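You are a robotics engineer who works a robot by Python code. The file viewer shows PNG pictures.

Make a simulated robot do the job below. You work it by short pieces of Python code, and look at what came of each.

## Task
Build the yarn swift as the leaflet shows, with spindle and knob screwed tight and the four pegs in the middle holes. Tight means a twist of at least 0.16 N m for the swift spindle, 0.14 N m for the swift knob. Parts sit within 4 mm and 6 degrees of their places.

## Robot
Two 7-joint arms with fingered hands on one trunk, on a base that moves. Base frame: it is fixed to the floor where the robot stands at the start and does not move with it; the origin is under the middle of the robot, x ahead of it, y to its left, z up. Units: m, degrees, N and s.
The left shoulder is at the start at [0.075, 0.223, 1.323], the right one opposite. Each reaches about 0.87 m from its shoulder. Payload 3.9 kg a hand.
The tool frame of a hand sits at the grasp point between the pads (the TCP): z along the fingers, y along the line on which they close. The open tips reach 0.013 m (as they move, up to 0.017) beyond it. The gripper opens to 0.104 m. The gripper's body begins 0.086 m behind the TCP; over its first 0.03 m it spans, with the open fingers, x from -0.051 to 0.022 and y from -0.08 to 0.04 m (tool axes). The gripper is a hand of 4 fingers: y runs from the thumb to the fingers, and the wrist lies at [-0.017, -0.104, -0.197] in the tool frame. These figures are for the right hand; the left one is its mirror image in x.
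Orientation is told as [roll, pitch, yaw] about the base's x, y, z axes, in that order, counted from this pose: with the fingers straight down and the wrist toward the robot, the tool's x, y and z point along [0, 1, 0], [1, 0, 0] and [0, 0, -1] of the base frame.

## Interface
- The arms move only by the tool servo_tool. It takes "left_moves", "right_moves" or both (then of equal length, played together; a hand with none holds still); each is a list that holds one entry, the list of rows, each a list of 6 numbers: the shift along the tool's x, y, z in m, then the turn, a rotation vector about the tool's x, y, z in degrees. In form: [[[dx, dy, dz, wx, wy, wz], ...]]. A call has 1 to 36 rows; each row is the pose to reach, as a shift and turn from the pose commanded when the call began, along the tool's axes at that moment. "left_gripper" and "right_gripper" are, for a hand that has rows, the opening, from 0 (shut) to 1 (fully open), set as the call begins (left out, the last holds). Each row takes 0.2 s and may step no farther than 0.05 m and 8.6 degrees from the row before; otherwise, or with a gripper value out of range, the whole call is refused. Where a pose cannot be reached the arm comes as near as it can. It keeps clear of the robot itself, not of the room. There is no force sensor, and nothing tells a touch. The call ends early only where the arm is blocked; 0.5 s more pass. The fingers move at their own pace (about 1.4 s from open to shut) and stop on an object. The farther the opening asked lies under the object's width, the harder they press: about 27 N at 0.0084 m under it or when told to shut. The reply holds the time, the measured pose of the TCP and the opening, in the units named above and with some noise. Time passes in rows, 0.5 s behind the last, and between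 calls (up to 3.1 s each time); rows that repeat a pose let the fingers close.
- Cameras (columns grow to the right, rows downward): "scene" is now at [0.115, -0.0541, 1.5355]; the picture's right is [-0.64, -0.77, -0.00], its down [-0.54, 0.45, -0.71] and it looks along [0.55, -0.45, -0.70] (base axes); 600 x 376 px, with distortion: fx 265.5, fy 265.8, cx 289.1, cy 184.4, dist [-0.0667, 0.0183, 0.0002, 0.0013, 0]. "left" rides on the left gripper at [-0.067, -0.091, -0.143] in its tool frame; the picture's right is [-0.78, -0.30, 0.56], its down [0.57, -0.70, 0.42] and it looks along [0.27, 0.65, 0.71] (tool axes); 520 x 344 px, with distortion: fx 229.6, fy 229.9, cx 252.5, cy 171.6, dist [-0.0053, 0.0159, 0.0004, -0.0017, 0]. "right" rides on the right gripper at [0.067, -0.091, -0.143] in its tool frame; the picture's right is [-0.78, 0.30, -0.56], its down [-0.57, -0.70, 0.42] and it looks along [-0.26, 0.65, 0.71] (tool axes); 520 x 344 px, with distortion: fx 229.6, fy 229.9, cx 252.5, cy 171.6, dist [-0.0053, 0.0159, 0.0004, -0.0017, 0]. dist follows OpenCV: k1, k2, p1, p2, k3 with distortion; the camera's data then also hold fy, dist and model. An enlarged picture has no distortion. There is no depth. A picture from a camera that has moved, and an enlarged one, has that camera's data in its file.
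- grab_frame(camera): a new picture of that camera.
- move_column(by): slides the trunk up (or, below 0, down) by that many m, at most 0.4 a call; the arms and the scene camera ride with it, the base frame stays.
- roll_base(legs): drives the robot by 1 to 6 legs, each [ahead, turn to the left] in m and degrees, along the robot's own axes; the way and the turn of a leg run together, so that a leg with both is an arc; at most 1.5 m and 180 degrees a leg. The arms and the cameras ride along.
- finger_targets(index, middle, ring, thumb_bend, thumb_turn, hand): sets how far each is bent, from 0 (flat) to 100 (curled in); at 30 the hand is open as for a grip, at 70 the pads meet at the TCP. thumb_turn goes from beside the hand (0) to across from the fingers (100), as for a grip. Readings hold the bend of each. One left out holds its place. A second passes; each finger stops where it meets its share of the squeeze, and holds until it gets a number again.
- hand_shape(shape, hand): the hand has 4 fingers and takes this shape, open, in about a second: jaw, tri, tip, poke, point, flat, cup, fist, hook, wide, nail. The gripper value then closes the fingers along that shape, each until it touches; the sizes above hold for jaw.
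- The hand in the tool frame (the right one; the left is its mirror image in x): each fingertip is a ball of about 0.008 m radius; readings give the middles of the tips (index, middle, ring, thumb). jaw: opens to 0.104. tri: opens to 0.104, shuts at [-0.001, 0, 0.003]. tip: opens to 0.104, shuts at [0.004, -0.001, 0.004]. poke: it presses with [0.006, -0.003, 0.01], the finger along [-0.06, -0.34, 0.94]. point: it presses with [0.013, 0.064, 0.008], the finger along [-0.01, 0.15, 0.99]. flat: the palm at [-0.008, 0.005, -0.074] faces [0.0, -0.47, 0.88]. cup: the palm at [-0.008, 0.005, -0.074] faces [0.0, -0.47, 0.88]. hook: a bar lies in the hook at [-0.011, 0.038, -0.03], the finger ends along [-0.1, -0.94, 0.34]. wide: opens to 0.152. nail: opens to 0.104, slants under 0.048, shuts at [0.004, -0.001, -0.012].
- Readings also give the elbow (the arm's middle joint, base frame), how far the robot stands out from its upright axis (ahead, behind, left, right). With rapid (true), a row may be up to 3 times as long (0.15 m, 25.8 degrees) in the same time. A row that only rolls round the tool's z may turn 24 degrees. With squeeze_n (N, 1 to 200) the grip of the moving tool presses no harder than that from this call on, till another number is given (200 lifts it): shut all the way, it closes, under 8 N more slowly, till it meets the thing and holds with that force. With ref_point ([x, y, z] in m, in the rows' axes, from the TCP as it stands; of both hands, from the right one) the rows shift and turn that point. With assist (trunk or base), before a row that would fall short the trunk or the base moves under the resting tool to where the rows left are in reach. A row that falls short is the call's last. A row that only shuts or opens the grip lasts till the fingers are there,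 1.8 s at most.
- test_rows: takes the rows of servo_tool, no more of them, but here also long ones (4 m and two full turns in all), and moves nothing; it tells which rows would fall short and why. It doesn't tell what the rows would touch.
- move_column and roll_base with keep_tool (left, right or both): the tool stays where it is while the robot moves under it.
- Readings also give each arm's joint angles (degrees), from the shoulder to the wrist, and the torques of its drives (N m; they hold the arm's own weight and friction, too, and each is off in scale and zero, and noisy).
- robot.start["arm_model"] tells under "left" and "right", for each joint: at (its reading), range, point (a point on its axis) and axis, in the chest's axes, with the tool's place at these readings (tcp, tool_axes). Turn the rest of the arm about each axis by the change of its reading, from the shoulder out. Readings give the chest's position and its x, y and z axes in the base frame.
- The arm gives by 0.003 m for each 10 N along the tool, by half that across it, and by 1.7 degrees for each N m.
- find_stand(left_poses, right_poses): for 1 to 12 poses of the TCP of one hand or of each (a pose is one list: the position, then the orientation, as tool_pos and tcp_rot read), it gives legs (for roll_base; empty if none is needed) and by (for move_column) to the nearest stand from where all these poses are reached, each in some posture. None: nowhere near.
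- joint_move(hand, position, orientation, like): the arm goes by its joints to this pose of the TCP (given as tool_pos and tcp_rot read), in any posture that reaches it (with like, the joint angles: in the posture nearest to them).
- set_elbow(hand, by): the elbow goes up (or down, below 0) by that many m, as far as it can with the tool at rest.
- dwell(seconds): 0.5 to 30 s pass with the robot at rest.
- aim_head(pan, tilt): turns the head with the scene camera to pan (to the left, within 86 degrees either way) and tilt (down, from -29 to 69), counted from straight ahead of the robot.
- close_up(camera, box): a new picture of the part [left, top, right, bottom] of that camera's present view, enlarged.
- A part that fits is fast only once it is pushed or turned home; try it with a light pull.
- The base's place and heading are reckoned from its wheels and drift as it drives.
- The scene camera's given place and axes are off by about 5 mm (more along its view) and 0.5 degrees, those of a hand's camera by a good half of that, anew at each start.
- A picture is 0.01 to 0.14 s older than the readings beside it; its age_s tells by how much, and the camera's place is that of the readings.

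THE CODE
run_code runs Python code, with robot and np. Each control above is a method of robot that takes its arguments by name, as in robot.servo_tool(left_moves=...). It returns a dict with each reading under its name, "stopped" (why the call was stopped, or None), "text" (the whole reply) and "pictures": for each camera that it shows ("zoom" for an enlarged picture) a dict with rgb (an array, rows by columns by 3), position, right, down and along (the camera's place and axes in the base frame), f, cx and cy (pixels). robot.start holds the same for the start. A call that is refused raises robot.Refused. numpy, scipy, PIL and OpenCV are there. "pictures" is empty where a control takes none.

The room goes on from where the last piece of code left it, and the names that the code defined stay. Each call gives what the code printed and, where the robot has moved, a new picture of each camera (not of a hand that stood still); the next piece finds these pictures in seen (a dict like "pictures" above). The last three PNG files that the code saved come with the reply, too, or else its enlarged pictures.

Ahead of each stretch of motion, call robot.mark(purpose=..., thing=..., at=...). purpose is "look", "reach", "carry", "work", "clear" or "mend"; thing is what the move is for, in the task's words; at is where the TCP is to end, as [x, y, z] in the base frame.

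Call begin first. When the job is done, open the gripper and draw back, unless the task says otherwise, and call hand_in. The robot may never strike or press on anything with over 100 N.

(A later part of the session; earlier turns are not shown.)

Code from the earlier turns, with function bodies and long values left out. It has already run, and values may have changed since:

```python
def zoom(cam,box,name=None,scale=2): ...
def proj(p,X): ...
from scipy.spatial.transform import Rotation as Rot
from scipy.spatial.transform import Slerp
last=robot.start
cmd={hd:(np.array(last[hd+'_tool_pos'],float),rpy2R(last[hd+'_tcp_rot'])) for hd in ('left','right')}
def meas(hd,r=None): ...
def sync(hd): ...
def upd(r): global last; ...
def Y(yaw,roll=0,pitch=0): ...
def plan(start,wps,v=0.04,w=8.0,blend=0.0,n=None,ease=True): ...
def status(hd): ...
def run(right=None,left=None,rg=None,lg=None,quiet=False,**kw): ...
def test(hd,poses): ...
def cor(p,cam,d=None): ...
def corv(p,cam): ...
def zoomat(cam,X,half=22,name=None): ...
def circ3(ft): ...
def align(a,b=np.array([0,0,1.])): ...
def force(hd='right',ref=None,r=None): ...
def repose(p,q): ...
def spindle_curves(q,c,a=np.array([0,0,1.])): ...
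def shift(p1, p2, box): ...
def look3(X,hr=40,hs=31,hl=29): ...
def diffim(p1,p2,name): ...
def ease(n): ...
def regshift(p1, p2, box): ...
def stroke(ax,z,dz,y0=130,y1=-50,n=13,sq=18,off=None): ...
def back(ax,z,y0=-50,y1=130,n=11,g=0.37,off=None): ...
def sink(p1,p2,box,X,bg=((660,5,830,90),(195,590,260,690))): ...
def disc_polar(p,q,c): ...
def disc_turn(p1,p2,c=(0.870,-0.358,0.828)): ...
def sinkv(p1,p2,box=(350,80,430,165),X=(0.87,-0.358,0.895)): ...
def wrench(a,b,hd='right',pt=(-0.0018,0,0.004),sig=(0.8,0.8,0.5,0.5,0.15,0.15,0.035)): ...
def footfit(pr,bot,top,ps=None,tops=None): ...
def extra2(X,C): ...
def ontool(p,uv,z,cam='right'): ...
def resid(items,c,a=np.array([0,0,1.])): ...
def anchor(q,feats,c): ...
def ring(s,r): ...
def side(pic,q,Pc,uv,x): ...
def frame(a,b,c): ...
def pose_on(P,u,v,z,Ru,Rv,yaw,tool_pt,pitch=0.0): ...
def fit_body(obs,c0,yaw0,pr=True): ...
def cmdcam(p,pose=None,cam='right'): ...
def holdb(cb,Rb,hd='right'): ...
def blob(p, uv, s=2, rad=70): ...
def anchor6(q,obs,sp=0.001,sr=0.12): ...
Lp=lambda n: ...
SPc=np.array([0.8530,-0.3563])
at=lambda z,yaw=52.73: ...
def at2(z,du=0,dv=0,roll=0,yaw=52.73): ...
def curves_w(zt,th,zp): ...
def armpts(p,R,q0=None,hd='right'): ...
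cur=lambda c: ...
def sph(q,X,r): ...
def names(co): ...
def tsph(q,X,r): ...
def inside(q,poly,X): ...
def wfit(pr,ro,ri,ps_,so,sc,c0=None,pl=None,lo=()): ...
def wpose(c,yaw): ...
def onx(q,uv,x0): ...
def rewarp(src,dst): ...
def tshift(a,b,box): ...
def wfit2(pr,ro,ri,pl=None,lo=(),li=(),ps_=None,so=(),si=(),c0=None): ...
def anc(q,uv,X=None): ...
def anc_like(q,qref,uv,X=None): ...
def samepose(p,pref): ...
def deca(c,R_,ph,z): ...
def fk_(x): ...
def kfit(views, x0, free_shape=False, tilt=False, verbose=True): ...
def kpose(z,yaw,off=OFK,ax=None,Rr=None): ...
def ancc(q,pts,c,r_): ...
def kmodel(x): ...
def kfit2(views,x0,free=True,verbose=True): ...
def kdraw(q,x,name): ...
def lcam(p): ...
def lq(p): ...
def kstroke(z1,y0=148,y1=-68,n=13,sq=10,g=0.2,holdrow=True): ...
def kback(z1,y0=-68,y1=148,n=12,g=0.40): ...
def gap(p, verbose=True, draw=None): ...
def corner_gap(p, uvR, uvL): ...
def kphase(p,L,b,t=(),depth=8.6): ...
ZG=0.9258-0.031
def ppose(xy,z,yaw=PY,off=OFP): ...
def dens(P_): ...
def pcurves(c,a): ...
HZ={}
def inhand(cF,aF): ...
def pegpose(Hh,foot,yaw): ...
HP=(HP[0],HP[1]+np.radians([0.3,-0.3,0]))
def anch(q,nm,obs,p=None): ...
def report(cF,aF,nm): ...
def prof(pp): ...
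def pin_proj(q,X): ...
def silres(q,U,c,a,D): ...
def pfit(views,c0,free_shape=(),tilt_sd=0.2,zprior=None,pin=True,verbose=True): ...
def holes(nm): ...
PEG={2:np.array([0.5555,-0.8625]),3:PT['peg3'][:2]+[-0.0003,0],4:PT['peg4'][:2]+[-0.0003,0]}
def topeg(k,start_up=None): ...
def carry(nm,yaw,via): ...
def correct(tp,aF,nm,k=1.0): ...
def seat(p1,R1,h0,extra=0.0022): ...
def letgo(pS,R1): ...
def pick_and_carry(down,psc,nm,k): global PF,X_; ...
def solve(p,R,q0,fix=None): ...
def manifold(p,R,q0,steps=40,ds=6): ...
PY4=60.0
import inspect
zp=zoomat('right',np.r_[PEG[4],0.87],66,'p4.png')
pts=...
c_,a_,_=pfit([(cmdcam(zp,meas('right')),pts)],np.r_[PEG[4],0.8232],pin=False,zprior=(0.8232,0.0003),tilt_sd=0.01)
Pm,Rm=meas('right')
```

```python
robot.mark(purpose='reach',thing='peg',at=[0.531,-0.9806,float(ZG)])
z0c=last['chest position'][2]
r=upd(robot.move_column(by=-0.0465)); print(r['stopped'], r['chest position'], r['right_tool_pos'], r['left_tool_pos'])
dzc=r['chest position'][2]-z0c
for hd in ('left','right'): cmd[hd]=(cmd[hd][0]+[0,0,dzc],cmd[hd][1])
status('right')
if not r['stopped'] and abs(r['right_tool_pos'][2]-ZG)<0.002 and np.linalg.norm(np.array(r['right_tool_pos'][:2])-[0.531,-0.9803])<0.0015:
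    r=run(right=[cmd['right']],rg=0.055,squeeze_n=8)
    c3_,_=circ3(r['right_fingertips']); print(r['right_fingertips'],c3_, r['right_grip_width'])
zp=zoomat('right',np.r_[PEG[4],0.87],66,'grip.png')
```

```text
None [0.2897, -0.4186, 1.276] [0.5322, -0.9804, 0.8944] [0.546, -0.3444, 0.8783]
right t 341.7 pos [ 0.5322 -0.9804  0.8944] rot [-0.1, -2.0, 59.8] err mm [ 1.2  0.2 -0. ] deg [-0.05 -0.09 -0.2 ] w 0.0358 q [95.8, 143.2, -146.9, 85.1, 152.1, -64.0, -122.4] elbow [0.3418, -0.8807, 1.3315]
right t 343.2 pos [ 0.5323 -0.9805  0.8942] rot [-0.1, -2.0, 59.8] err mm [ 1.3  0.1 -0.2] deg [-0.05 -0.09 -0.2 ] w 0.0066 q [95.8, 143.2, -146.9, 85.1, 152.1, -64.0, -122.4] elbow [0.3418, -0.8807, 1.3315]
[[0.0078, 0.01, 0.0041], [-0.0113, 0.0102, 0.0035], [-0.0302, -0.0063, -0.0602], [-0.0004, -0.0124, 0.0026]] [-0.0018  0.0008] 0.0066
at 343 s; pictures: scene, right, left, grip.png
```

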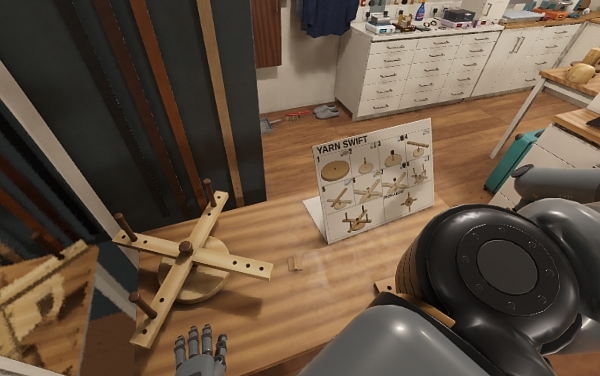

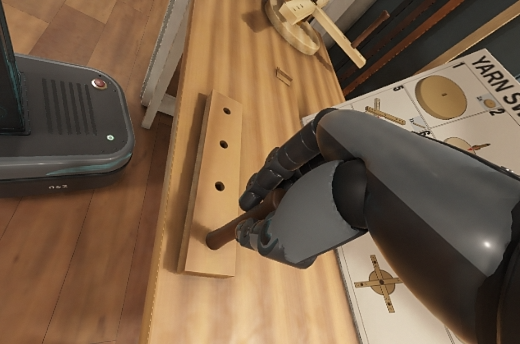

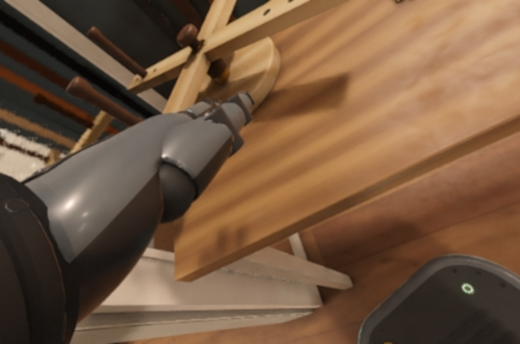

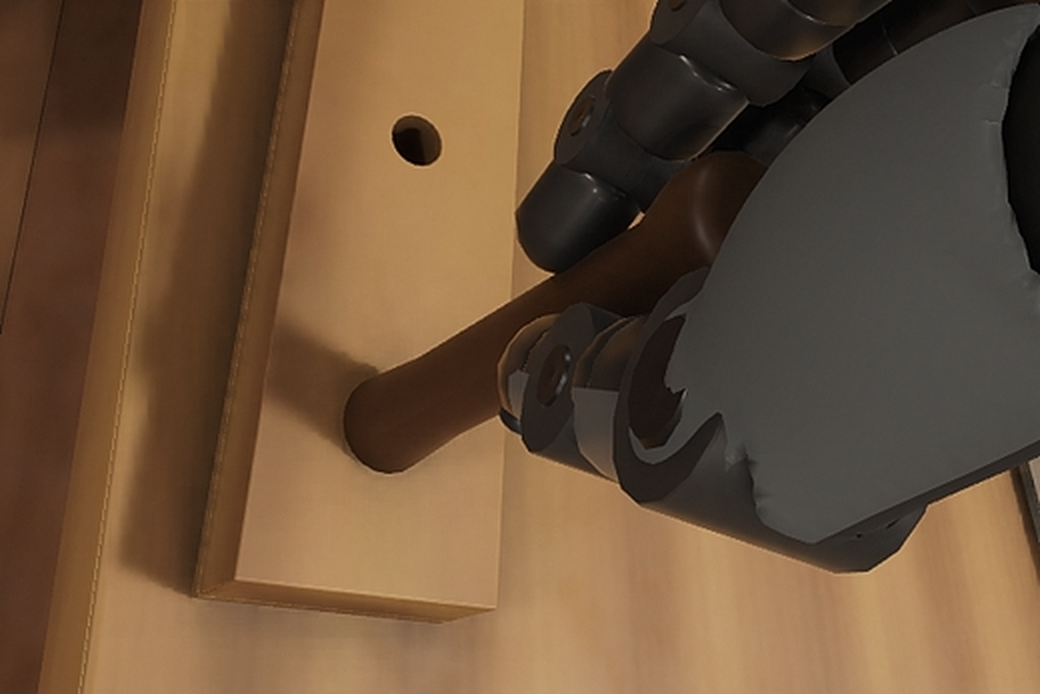

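```python
print(circ3(last['right_fingertips']))
robot.mark(purpose='carry',thing='peg',at=[float(HZ['232'][0]),float(HZ['232'][1]),0.983])
z0c=last['chest position'][2]
r=upd(robot.move_column(by=0.047)); print(r['stopped'], r['chest position'], r['right_tool_pos'], r['left_tool_pos'])
dzc=r['chest position'][2]-z0c
for hd in ('left','right'): cmd[hd]=(cmd[hd][0]+[0,0,dzc],cmd[hd][1])
status('right'); print(r['right_fingertips'])
nm='232'
hv=pegpose(HP,HZ[nm]+[0,0,0.022],78)
Rc=cmd['right'][1]
def Ryaw(y): return Y(y)@Y(60).T@Rc
wps=[(np.array([0.551,-0.948,0.953]),Ryaw(62)),(np.array([0.68,-0.71,0.985]),Ryaw(76)),(np.r_[hv[0][:2]+[-0.012,-0.045],1.003],hv[1]),hv]
psc=plan(cmd['right'],wps,v=0.04,blend=0.03)
print(len(psc),hv[0]); 
for p,R in psc: print(np.round(p,3))
test('right',psc)
zp=zoomat('right',np.r_[PEG[4],0.88],80,'lift.png')
```

```text
(array([-0.0018,  0.0008]), np.float64(0.01330951962374261))
None [0.2901, -0.4191, 1.3204] [0.5305, -0.9808, 0.9395] [0.5457, -0.3448, 0.9242]
right t 344.4 pos [ 0.5305 -0.9808  0.9395] rot [-0.1, -2.0, 59.8] err mm [-0.5 -0.2  0.8] deg [-0.05 -0.09 -0.2 ] w 0.0078 q [94.8, 143.4, -145.9, 85.6, 152.1, -64.2, -122.2] elbow [0.3399, -0.8796, 1.3781]
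[[0.0078, 0.01, 0.0041], [-0.0106, 0.0112, 0.0041], [-0.0298, -0.0062, -0.0591], [-0.0008, -0.0131, 0.0028]]
15 [ 0.7475 -0.4878  0.983 ]
[ 0.542 -0.963  0.946]
[ 0.561 -0.929  0.955]
[ 0.58  -0.895  0.96 ]
[ 0.599 -0.86   0.965]
[ 0.618 -0.825  0.97 ]
[ 0.637 -0.79   0.974]
[ 0.656 -0.755  0.979]
[ 0.674 -0.72   0.984]
[ 0.689 -0.683  0.988]
[ 0.7   -0.645  0.992]
[ 0.712 -0.607  0.995]
[ 0.724 -0.569  0.999]
[ 0.736 -0.531  1.   ]
[ 0.744 -0.502  0.989]
[ 0.748 -0.488  0.983]
every row is in reach
right fingertips at the last pose, as now bent (base frame): [[0.742, -0.476, 0.983], [0.761, -0.479, 0.983], [0.775, -0.502, 1.045], [0.745, -0.502, 0.983]]
Traceback (most recent call last):
  File "code190", line 17, in <module>
    zp=zoomat('right',np.r_[PEG[4],0.88],80,'lift.png')
  File "code17", line 15, in zoomat
    p=robot.grab_frame(camera=cam)['pictures'][cam]; u=proj(cor(p,cam),X); H,W=p['rgb'].shape[:2]
                                                            ~~~^^^^^^^
  File "code16", line 24, in cor
    R=Rc(p); q=dict(p); q['position']=np.array(p['position'])+R.T@d[:3]; Rn=cv2.Rodrigues(d[3:].copy())[0].T@R
TypeError: 'numpy.ndarray' object is not callable
at 344 s; pictures: scene, right, left
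```

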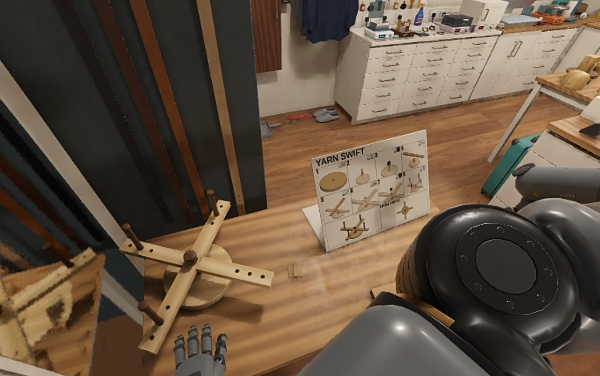

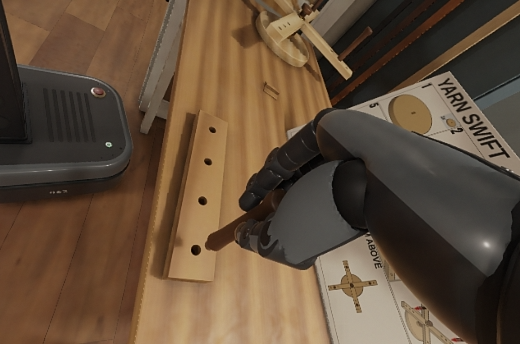

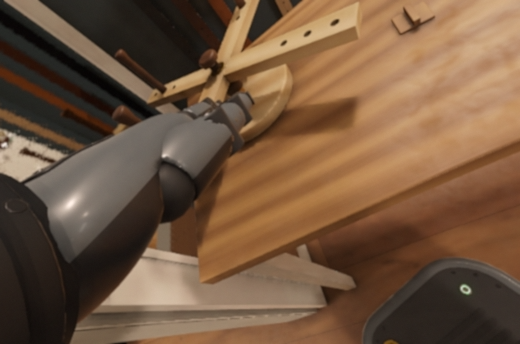

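```python
Rc=lambda p:np.array([p['right'],p['down'],p['along']],float)
pp_=robot.grab_frame(camera='scene')['pictures']['scene']
print(proj(cor(pp_,'scene'),HZ['232']))
r=run(right=psc); PF=dict(r); print(r['right_fingertips'],r['right_grip_width']); X_=HZ[nm]+[0,0,0.02]
Z1=zoomat('right',X_,50,'z1.png'); Z2=zoomat('scene',X_,31,'z2.png'); Z3=zoomat('left',X_,40,'z3.png')
```

```text
[249.5268 273.7521]
right t 348.0 pos [ 0.7494 -0.487   0.9884] rot [-0.8, -2.6, 78.0] err mm [1.9 0.8 5.4] deg [ 0.17 -0.28 -0.02] w 0.0051 q [70.4, 92.8, -103.6, 136.2, 71.5, -16.8, -2.7] elbow [0.5894, -0.8494, 1.373]
[[0.0081, 0.0087, 0.0041], [-0.0108, 0.0107, 0.0043], [-0.0308, -0.007, -0.0608], [0.0006, -0.0125, 0.0031]] 0.0051
at 348 s; pictures: scene, right, z1.png, z2.png, z3.png
```

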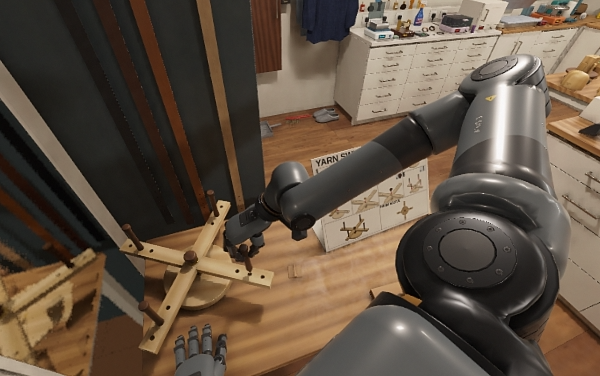

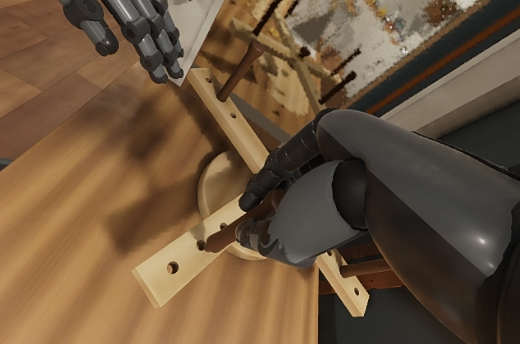

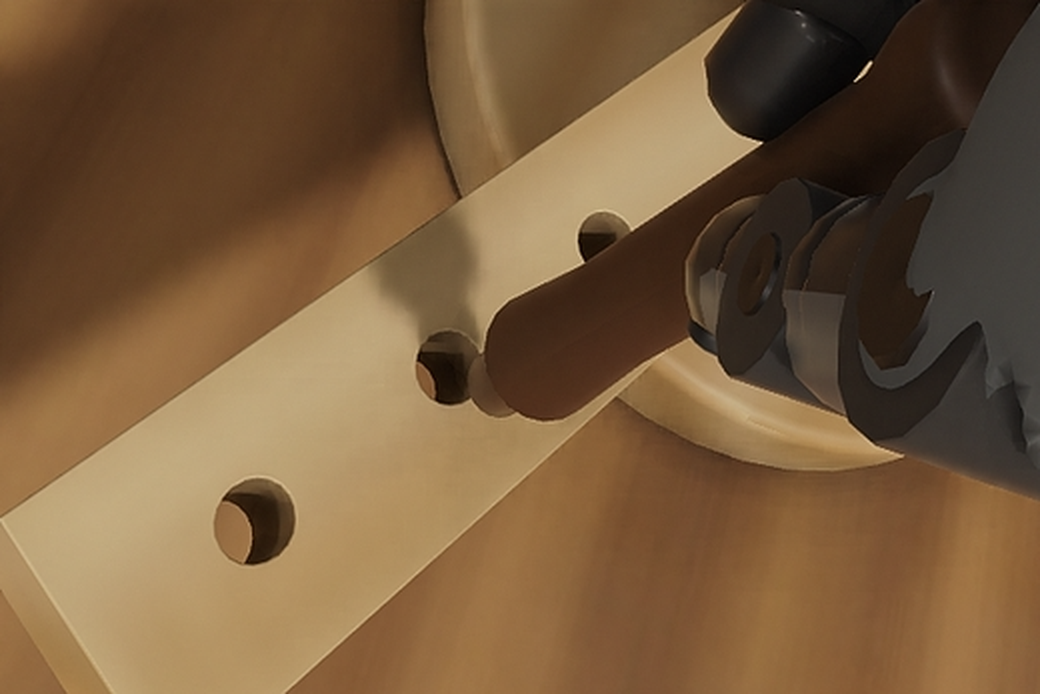

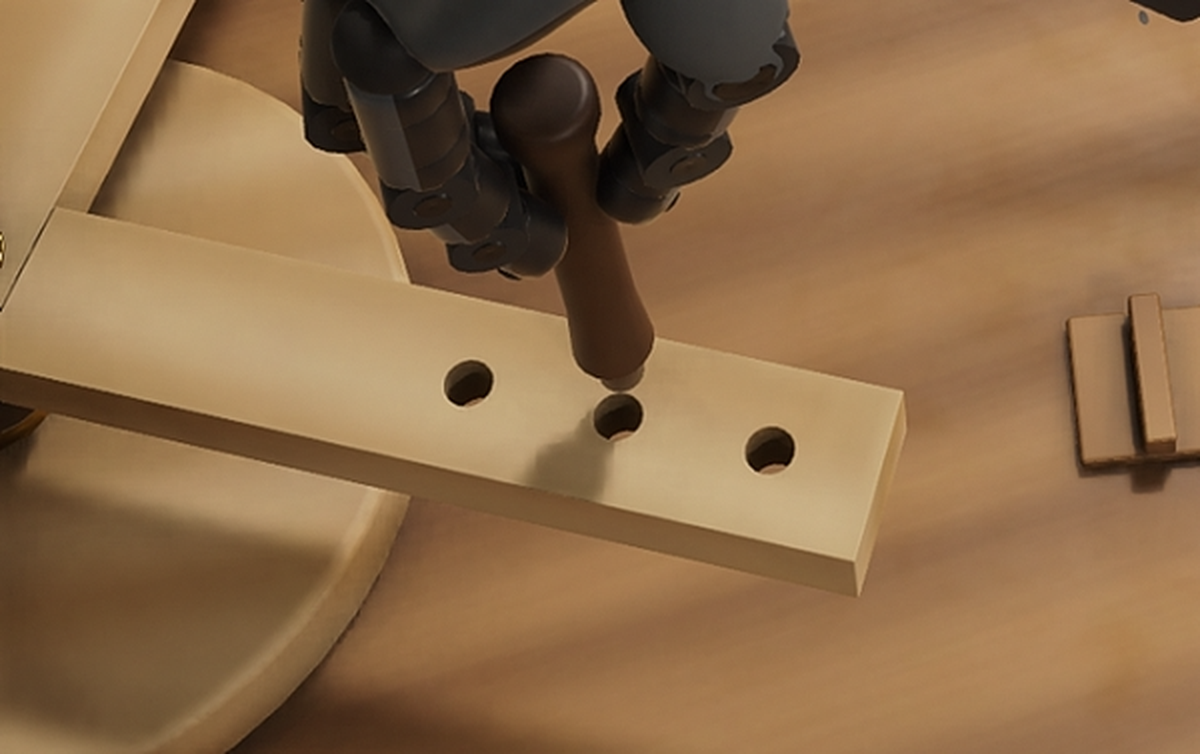

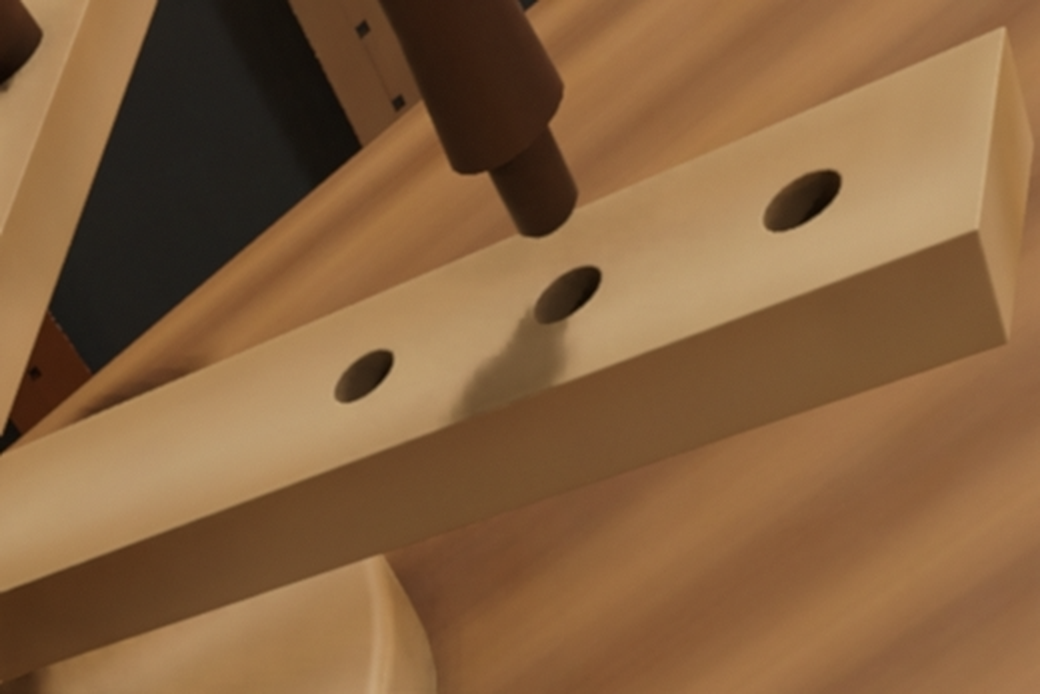

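```python
print(last['chest position'], holes(nm))
q1=anch(cmdcam(Z1,meas('right')),nm,{'m':(450,367),'o':(254,521)})
q2=anch(corv(Z2,'scene'),nm,{'i':(468,383),'m':(618,417),'o':(770,450)})
q3=anch(cmdcam(Z3,meas('left'),'left'),nm,{'i':(364,376),'m':(568,294),'o':(802,201)})
sr=[(750,155),(700,187),(640,226),(580,265),(530,290),(503,305),(488,335),(470,372),(472,398),(487,413),(503,416),(548,421),(572,414),(610,387),(650,359),(685,338)]
ss=[(545,54),(510,70),(491,105),(497,135),(585,68),(600,105),(557,275),(567,315),(572,350),(585,372),(620,235),(635,290),(653,330),(650,355),(605,385),(620,391),(642,378)]
sl=[(385,8),(415,70),(437,130),(452,168),(470,174),(525,15),(548,55),(563,90),(500,192),(520,228),(538,237),(562,224),(577,195),(562,155)]
zpr=(meas('right')[0][2]-0.0713,0.0015)
for vs in ([(q1,sr),(q2,ss)],[(q1,sr),(q2,ss),(q3,sl)]):
    cF,aF,_=pfit(vs,HZ[nm]+[0,0,0.027],zprior=zpr); tp=report(cF,aF,nm)
```

```text
[0.2895, -0.4194, 1.3208] {'i': array([ 0.773 , -0.4589,  0.8903]), 'm': array([ 0.7514, -0.4865,  0.8903]), 'o': array([ 0.7299, -0.5141,  0.8903])}
anchor [1.03 0.89] res [-1.1  0.1  1.  -0.1]
anchor [-0.35 -0.45] res [ 0.2  0.6 -0.1 -0.3 -0.1 -0.3]
anchor [-1.12  0.79] res [ 0.9  0.4 -0.1  0.3 -0.7 -0.6]
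foot [ 0.7554 -0.4894  0.9156] +- [0.19 0.14 0.44] tilt [-1.26  2.03] +- [0.19 0.16] shape [] 
 res [-1.  -0.4  0.1 -0.1 -0.   0.4 -0.7 -0.4  0.2 -0.1 -0.4  0.  -0.1 -0.2  0.  -0.8  0.1 -0.4 -0.6 -0.4 -0.9 -1.  -0.7 -0.5 -0.3 -0.1 -0.6 -1.3 -0.3
  0.5 -0.6 -0.2  0.4 -0.1  0.2 -1. ]
pin tip rel hole mm [ 4.32 -3.54  9.32] tilt [-1.26  2.03] in tool [array([-5.3, -4.4, 72.7]), array([  0.9,   4.3, -57.1])]
foot [ 0.7553 -0.4895  0.9156] +- [0.13 0.08 0.17] tilt [-1.26  2.04] +- [0.18 0.14] shape [] 
 res [-1.  -0.4  0.1 -0.1  0.   0.4 -0.8 -0.5  0.1 -0.2 -0.5 -0.1 -0.2 -0.2 -0.  -0.8  0.2 -0.3 -0.5 -0.3 -0.9 -1.1 -0.6 -0.4 -0.2  0.  -0.7 -1.4 -0.5
  0.4 -0.5 -0.2  0.3 -1.4 -2.7 -1.   0.2  0.6 -1.2 -0.9 -0.3 -1.  -1.6  0.1 -0.1 -0.  -0.9 -0.1  0.2 -1. ]
pin tip rel hole mm [ 4.28 -3.59  9.34] tilt [-1.26  2.04] in tool [array([-5.3, -4.5, 72.7]), array([  0.9,   4.3, -57.1])]
at 348 s; pictures: none, as the robot has not moved
```

```python
p1,R1=correct(tp,aF-np.radians([0.3,0,0]),nm); h0=(tp-HZ[nm])[2]
print(p1-cmd['right'][0],h0)
pc0,Rcm0=cmd['right']
mid=((pc0+p1)/2-[0,0,0.002],Slerp([0,1],Rot.from_matrix([Rcm0,R1]))(0.55).as_matrix())
r=run(right=[mid,(p1-[0,0,0.005],R1),(p1-[0,0,0.007],R1)]); print(r['right_fingertips'],r['right_grip_width']); PF=dict(r)
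Z1=zoomat('right',X_,50,'z1.png'); Z2=zoomat('scene',X_,31,'z2.png'); Z3=zoomat('left',X_,40,'z3.png')
```

```text
[-0.0019  0.0005  0.    ] 0.00934446498385122
right t 349.1 pos [ 0.7488 -0.4864  0.9795] rot [1.1, -4.1, 77.9] err mm [3.2 0.9 3.5] deg [-0.01 -0.3  -0.02] w 0.0059 q [70.9, 92.1, -104.7, 134.8, 79.1, -14.7, -9.2] elbow [0.5904, -0.8487, 1.3752]
[[0.0081, 0.0087, 0.0041], [-0.0108, 0.0107, 0.0043], [-0.0299, -0.0061, -0.0611], [0.0004, -0.0123, 0.003]] 0.0059
at 349 s; pictures: scene, right, z1.png, z2.png, z3.png
```

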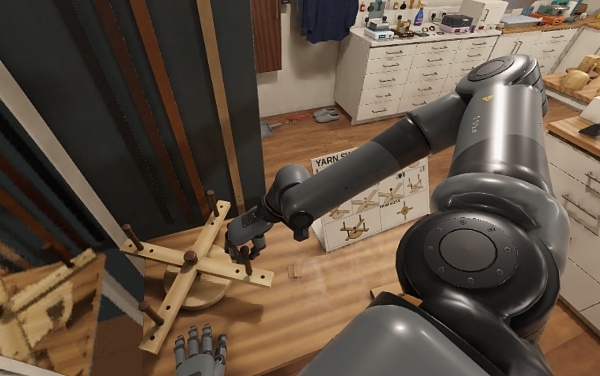

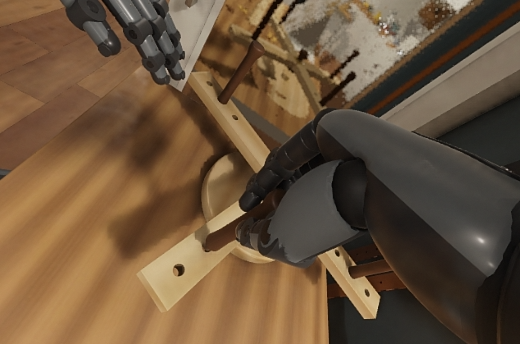

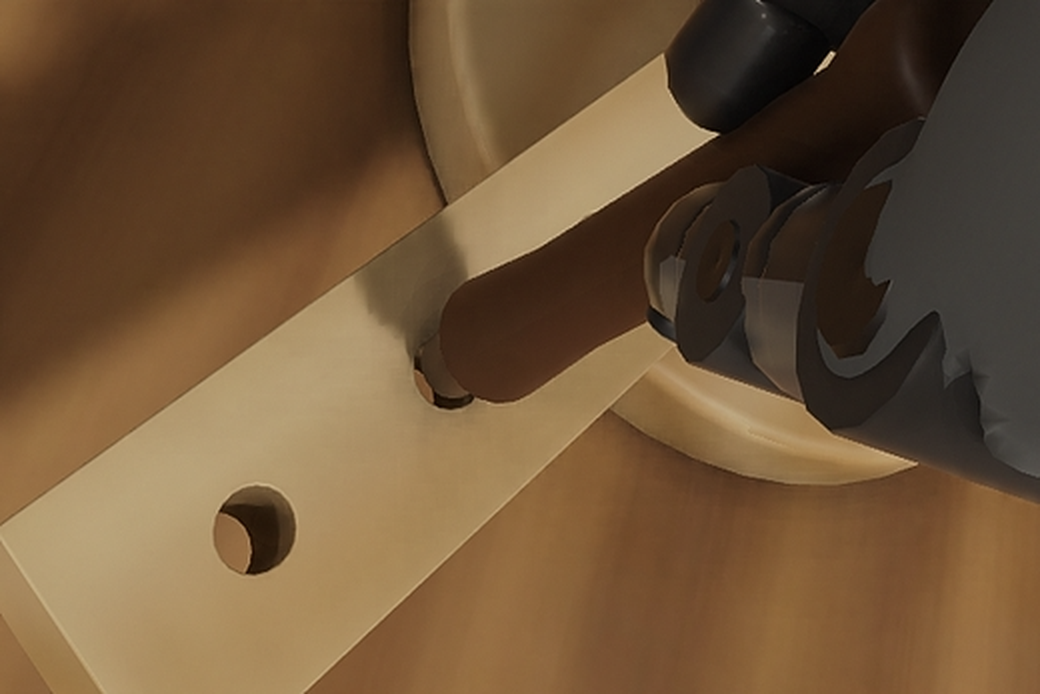

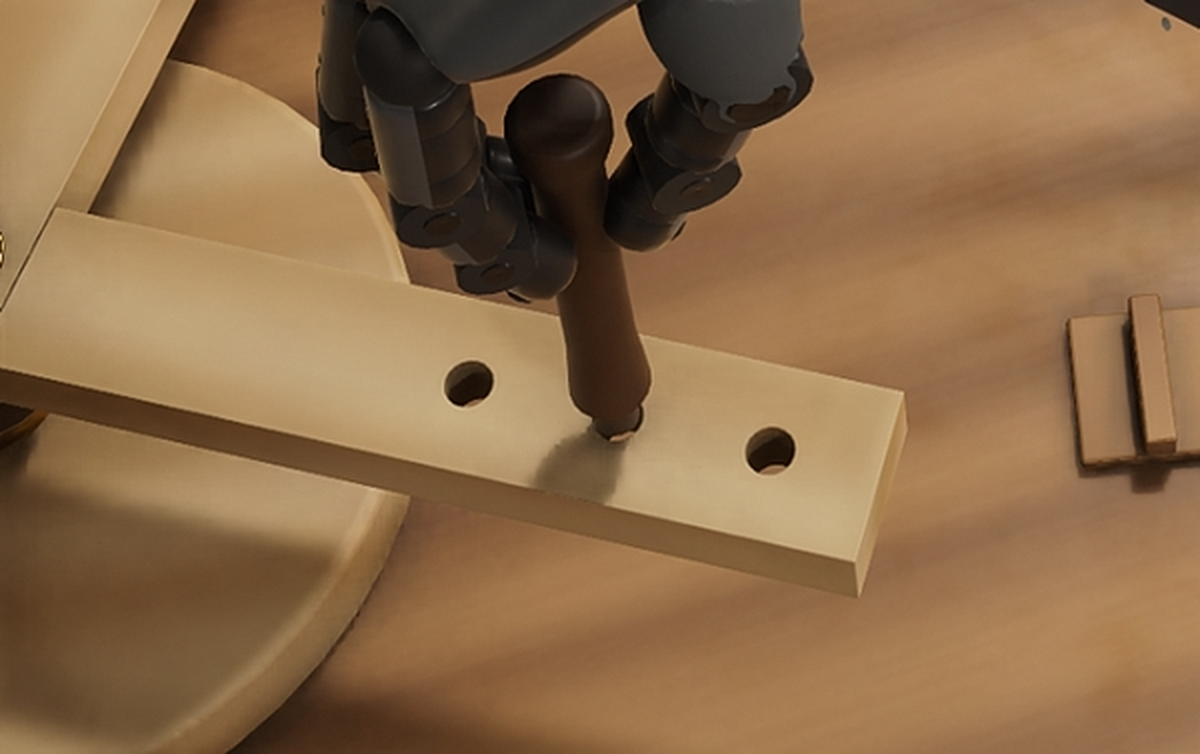

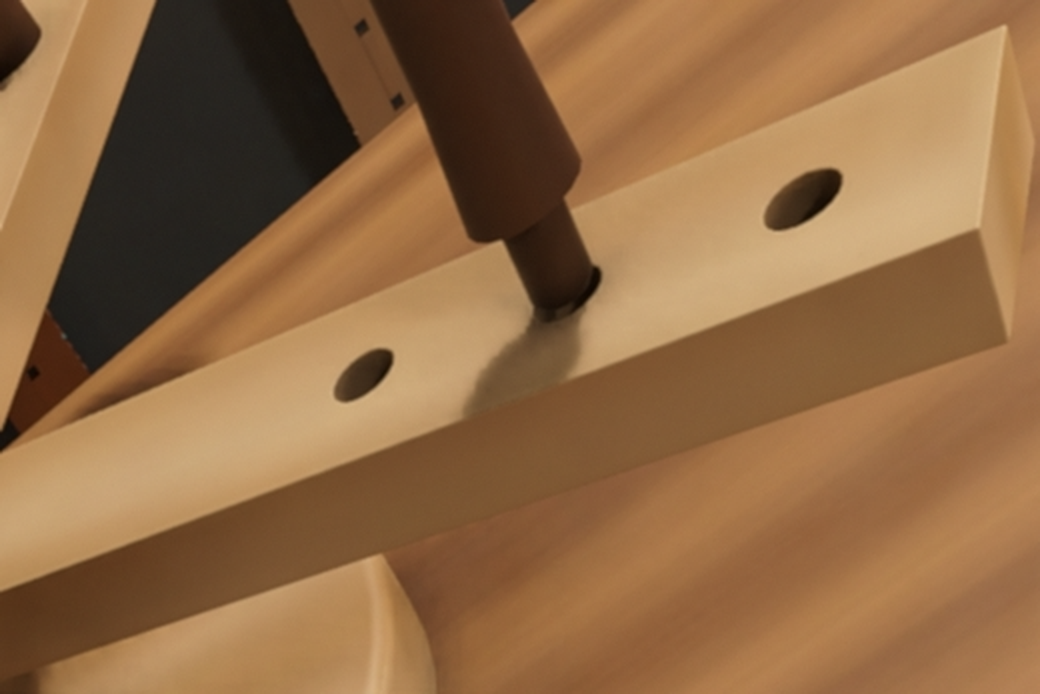

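```python
q1=anch(cmdcam(Z1,meas('right')),nm,{'m':(450,371),'o':(254,529)})
q2=anch(corv(Z2,'scene'),nm,{'i':(468,384),'o':(770,451)})
q3=anch(cmdcam(Z3,meas('left'),'left'),nm,{'i':(363,375),'o':(803,199)})
sr=[(700,145),(640,185),(580,222),(525,256),(470,279),(449,297),(440,325),(420,352),(421,372),(435,392),(455,399),(500,403),(525,397),(560,371),(600,347),(640,325)]
ss=[(560,73),(523,88),(504,125),(511,158),(598,87),(613,125),(558,310),(565,350),(568,385),(580,408),(623,260),(633,320),(651,372),(647,396),(597,424),(614,432),(634,421)]
sl=[(374,8),(410,85),(445,175),(468,235),(486,242),(507,10),(545,85),(580,160),(514,262),(533,303),(552,309),(578,296),(592,272),(578,230)]
zpr=(meas('right')[0][2]-0.0727,0.001)
cF,aF,_=pfit([(q1,sr),(q2,ss),(q3,sl)],HZ[nm]+[0,0,0.017],zprior=zpr); tp=report(cF,aF,nm)
```

```text
anchor [0.57 1.61] res [-0.9 -0.4  0.8  0.4]
anchor [-0.2  -0.48] res [ 0.1  0.4 -0.1 -0.4]
anchor [-0.97  0.8 ] res [ 1.2  0.4 -1.  -0.4]
foot [ 0.751  -0.4865  0.9076] +- [0.13 0.07 0.18] tilt [ 1.34 -0.61] +- [0.22 0.12] shape [] 
 res [ 1.2  0.   0.1 -1.4 -0.3  0.1 -0.5  0.9  0.7  0.4  0.7 -0.2 -0.  -1.2 -0.  -0.7  1.1  0.5 -0.5 -0.5  0.1 -0.1  0.1  0.1  0.1 -1.  -0.  -0.8 -0.1
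  0.3 -0.6 -1.5 -1.5 -0.6 -0.4 -0.4  0.   0.3 -0.2 -0.4 -1.  -0.3  0.2 -0.1  0.   0.2 -1.1  0.1 -0.1  0.8]
pin tip rel hole mm [-0.76  0.17  1.28] tilt [ 1.34 -0.61] in tool [array([-3.6, -4.7, 71.7]), array([ -0.3,   3.8, -57.2])]
at 349 s; pictures: none, as the robot has not moved
```

```python
p1,R1=correct(tp,(aF-np.radians([0.3,0,0])),nm,k=0.7); h0=(tp-HZ[nm])[2]
# keep the lateral shift consistent with the reduced turn
print(p1-cmd['right'][0],h0)
a_=np.array([0.7*(aF[0]-np.radians(0.3)),0.7*aF[1],1.]); a_/=np.linalg.norm(a_); Q_=align(a_)
lever=tp-meas('right')[0]; print('lever',lever,'tip shift',(p1-cmd['right'][0])+Q_@lever-lever)
r=run(right=[(p1,R1)]+[(p1-[0,0,dz],R1) for dz in (0.0015,0.004,h0+0.008)]); print(r['right_fingertips'],r['right_grip_width']); wrench(r,PF)
Z1=zoomat('right',X_,50,'z1.png'); Z2=zoomat('scene',X_,31,'z2.png'); Z3=zoomat('left',X_,40,'z3.png')
```

```text
[-0.0004  0.0005  0.    ] 0.00128331854595376
lever [ 0.0019  0.0001 -0.0879] tip shift [ 0.0008 -0.0002  0.    ]
right t 350.4 pos [ 0.7465 -0.4856  0.9701] rot [0.6, -4.0, 78.0] err mm [1.2 1.2 3.4] deg [ 0.22 -0.04  0.04] w 0.0062 q [68.7, 91.1, -104.5, 134.2, 73.3, -13.7, -5.2] elbow [0.5965, -0.8457, 1.3693]
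[[0.0081, 0.0087, 0.0041], [-0.011, 0.0112, 0.0045], [-0.0299, -0.0036, -0.0642], [0.001, -0.0131, 0.0029]] 0.0062
dtau [-0.23  1.21 -0.16  0.32  0.03  0.02 -0.05] 
F tool [ 0.8 -1.7 -2.4] +- [1.  1.6 2.5] T [-0.036 -0.003 -0.093] +- [0.097 0.1   0.093] res [-0.39  0.74 -0.23  0.01  0.05  0.1  -0.  ]
at 350 s; pictures: scene, right, z1.png, z2.png, z3.png
```

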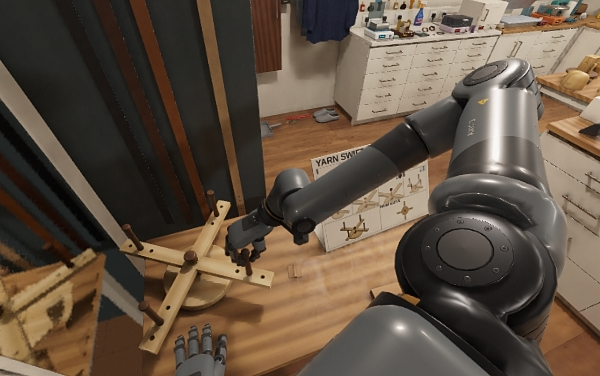

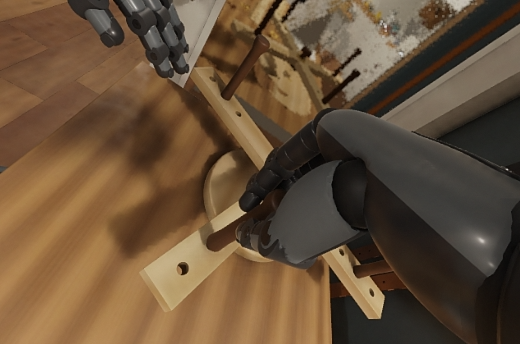

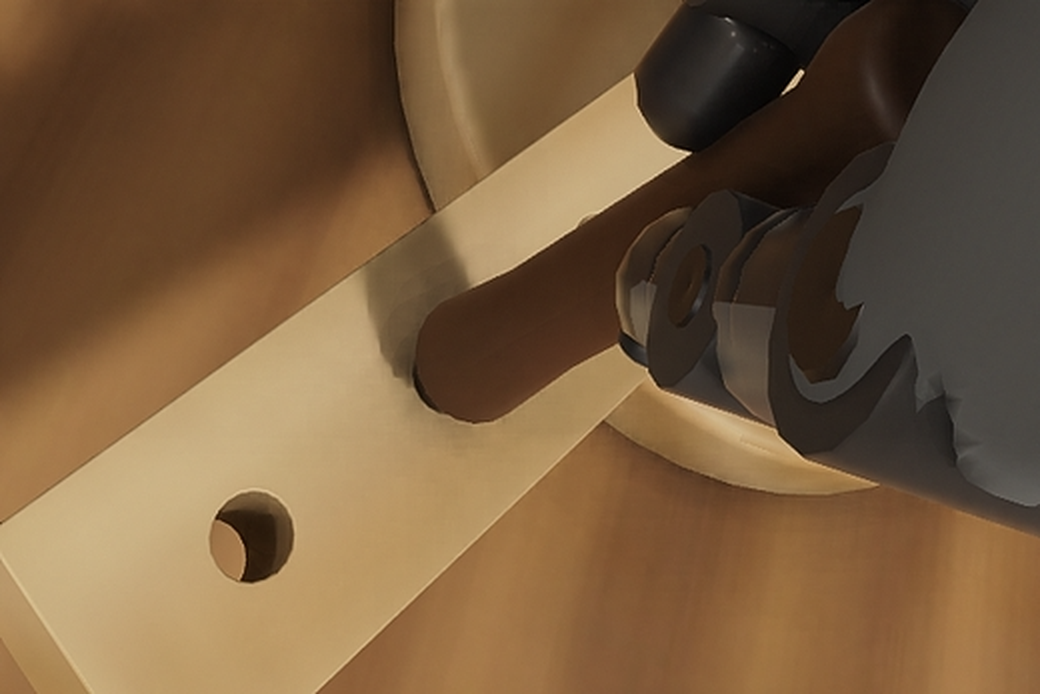

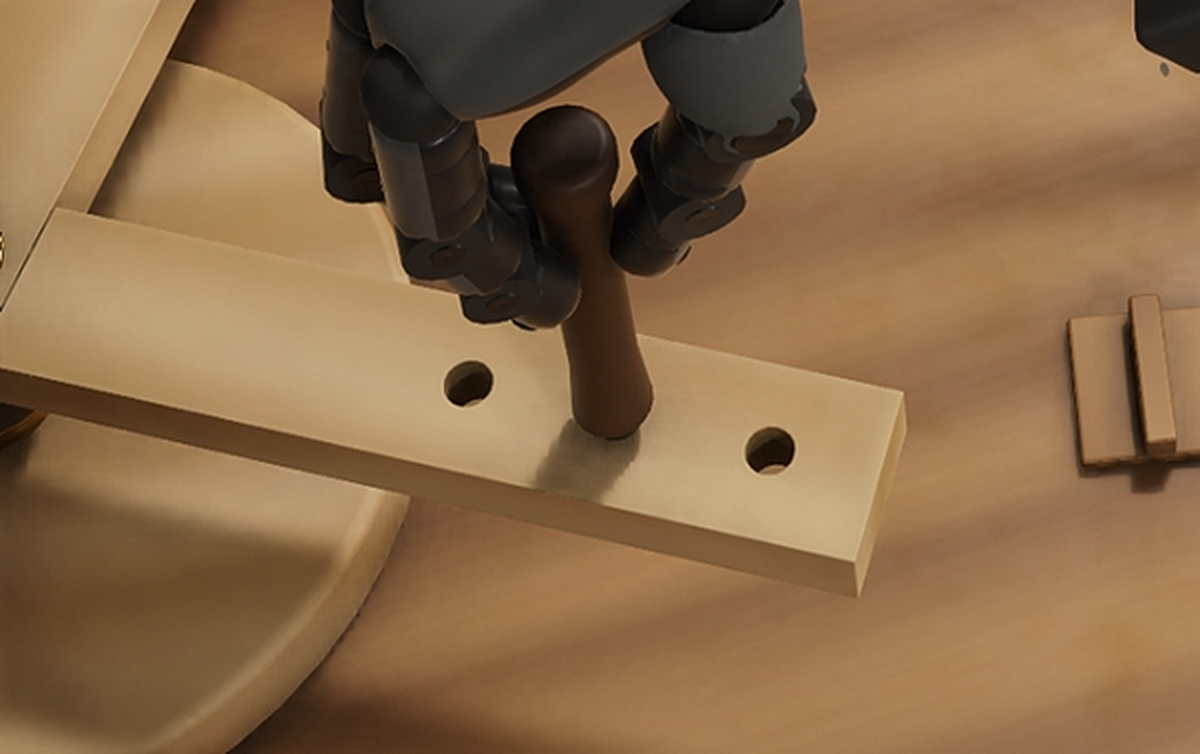

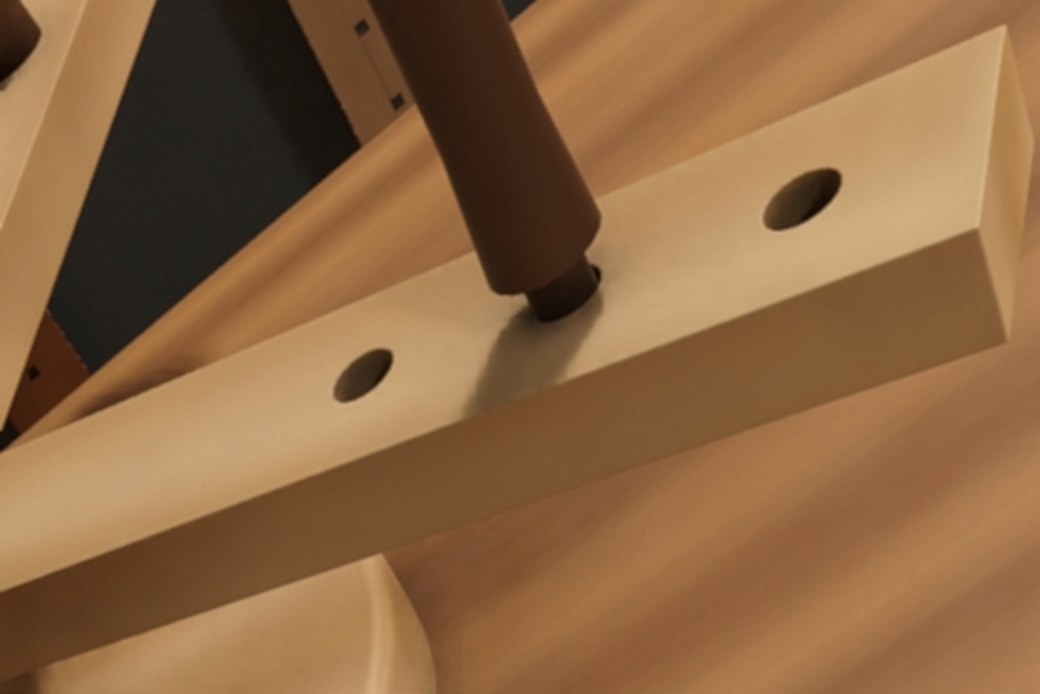

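```python
robot.mark(purpose='work',thing='peg',at=[0.7465,-0.4856,0.961])
pS=seat(p1,R1,h0); print(last['right_fingertips'],last['right_grip_width'])
Z1=zoomat('right',X_,50,'z1.png'); Z2=zoomat('scene',X_,31,'z2.png'); Z3=zoomat('left',X_,40,'z3.png')
```

```text
right t 351.5 pos [ 0.7457 -0.4861  0.9601] rot [0.6, -4.0, 78.0] err mm [0.4 0.7 3.6] deg [ 0.22 -0.04  0.04] w 0.0056 q [66.5, 90.0, -104.2, 133.0, 69.8, -12.7, -3.1] elbow [0.5969, -0.8466, 1.3622]
dtau [-0.41  0.56 -0.02  0.49  0.   -0.04 -0.05] 
F tool [ 1.1 -1.5 -2.1] +- [1.  1.7 2.6] T [-0.014 -0.002 -0.111] +- [0.097 0.1   0.093] res [-0.44  0.3   0.02  0.    0.01  0.04 -0.  ]
[[0.0081, 0.0087, 0.0041], [-0.0112, 0.0098, 0.0042], [-0.0302, -0.0059, -0.0608], [0.001, -0.0131, 0.0029]] 0.0056
at 352 s; pictures: scene, right, z1.png, z2.png, z3.png
```

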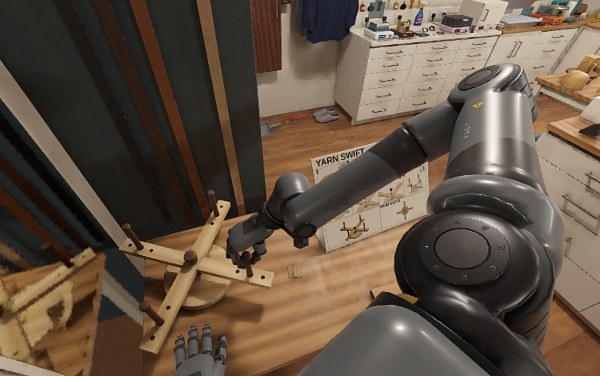

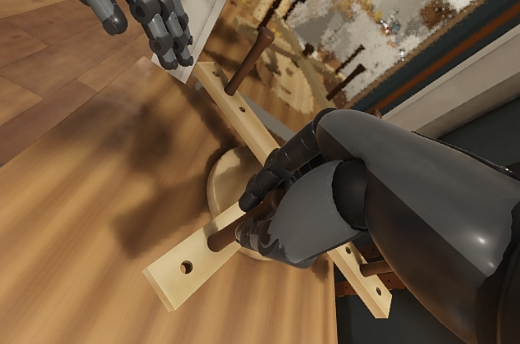

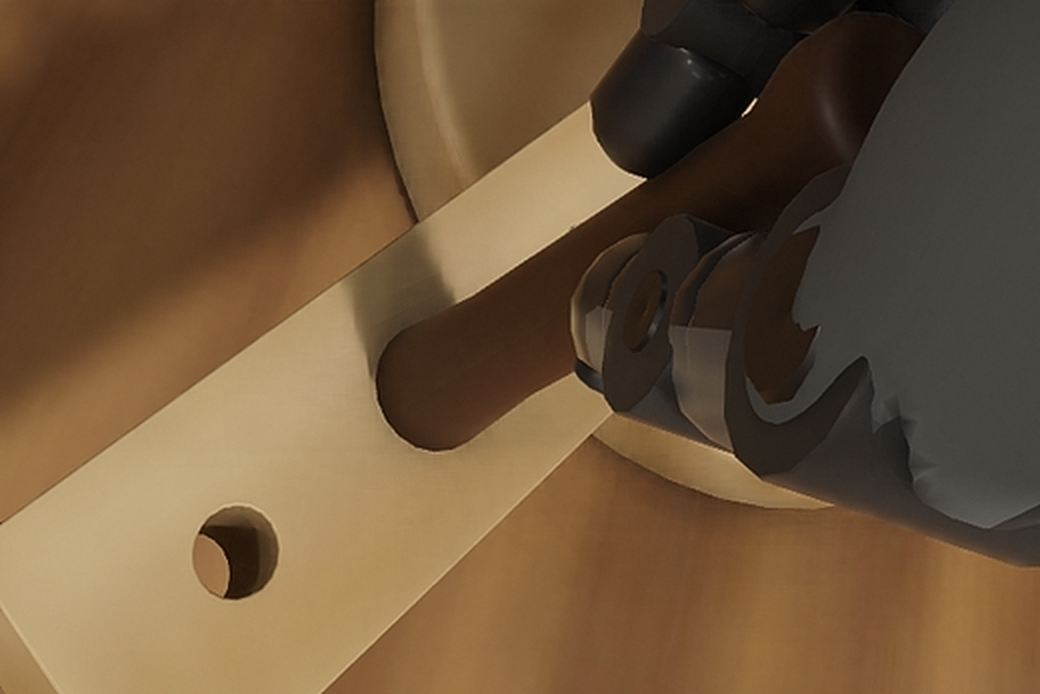

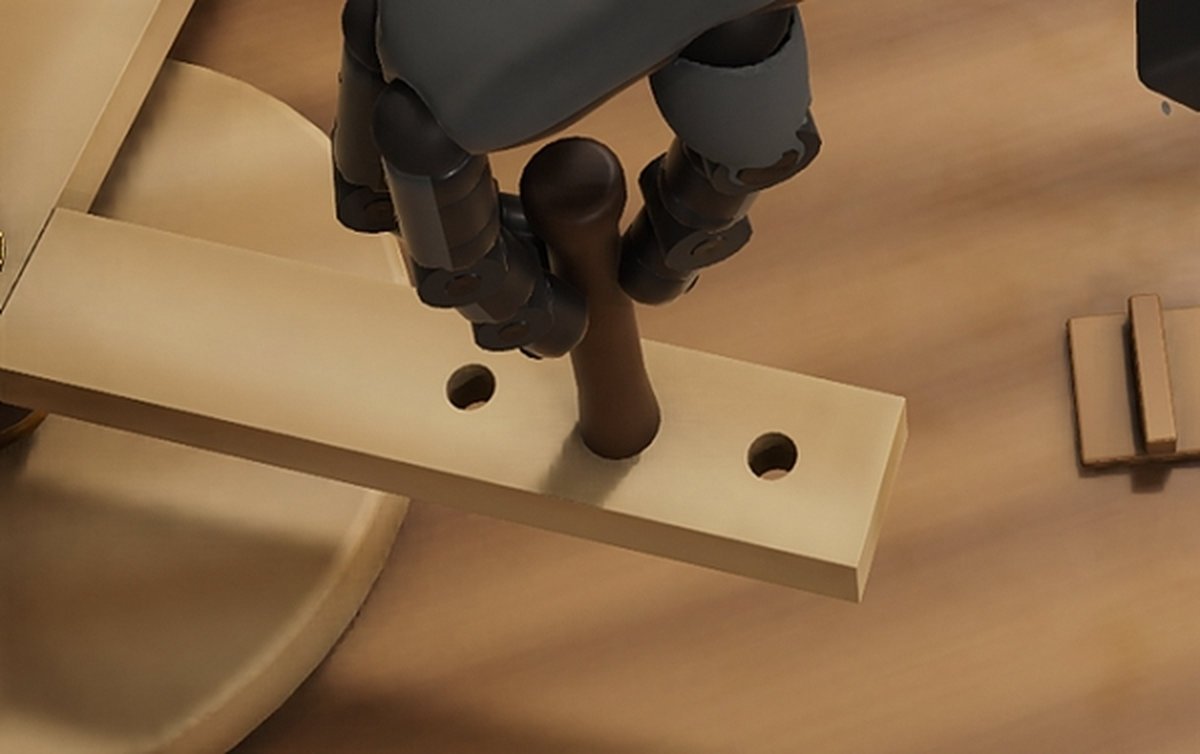

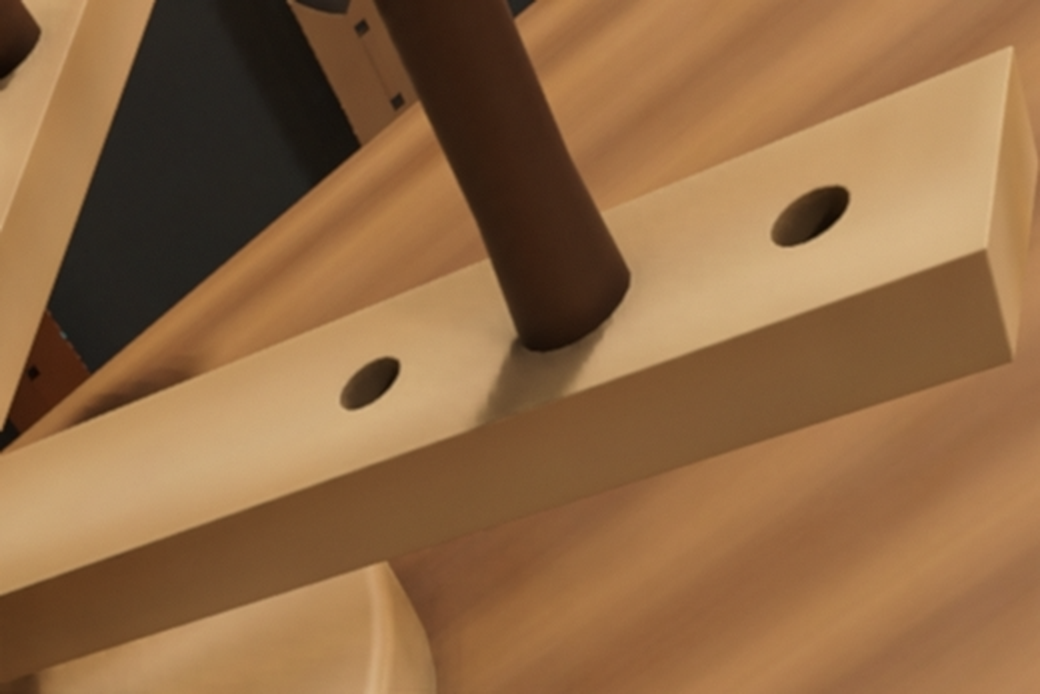

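```python
up=[(pS,R1)]+[(pS+[0,0,dz],R1) for dz in (0.008,0.025,0.045,0.068)]
endp=np.array([0.60,-0.62,1.07])
back=plan(up[-1],[(pS+[-0.02,-0.02,0.095],R1),(endp,Y(65))],v=0.04,blend=0.02)
t=test('right',up+back)
if 'every row is in reach' in t['text']:
    robot.mark(purpose='clear',thing='peg',at=[float(x) for x in endp])
    r=run(right=up,rg=0.36,squeeze_n=200)
    if not r['stopped']:
        r=run(right=back,rg=1.0)
F1=zoom('scene',[110,180,290,365],'f1.png'); F2=zoomat('left',np.r_[SPc,0.9],90,'f2.png'); F3=zoomat('right',np.r_[SPc,0.9],90,'f3.png')
```

```text
right hand would fall short: row 11, 12 (row 11: joint 2, 4 at its end (1 is at the shoulder); short by 0.018 m and 1.0 degrees; another posture of the arm reaches the last pose; with assist the robot looks for a place from which the rows are in reach)
right fingertips at the last pose, as now bent (base frame): [[0.597, -0.609, 1.069], [0.615, -0.615, 1.069], [0.625, -0.638, 1.135], [0.595, -0.632, 1.07]]
at 352 s; pictures: scene, f1.png, f2.png, f3.png
```

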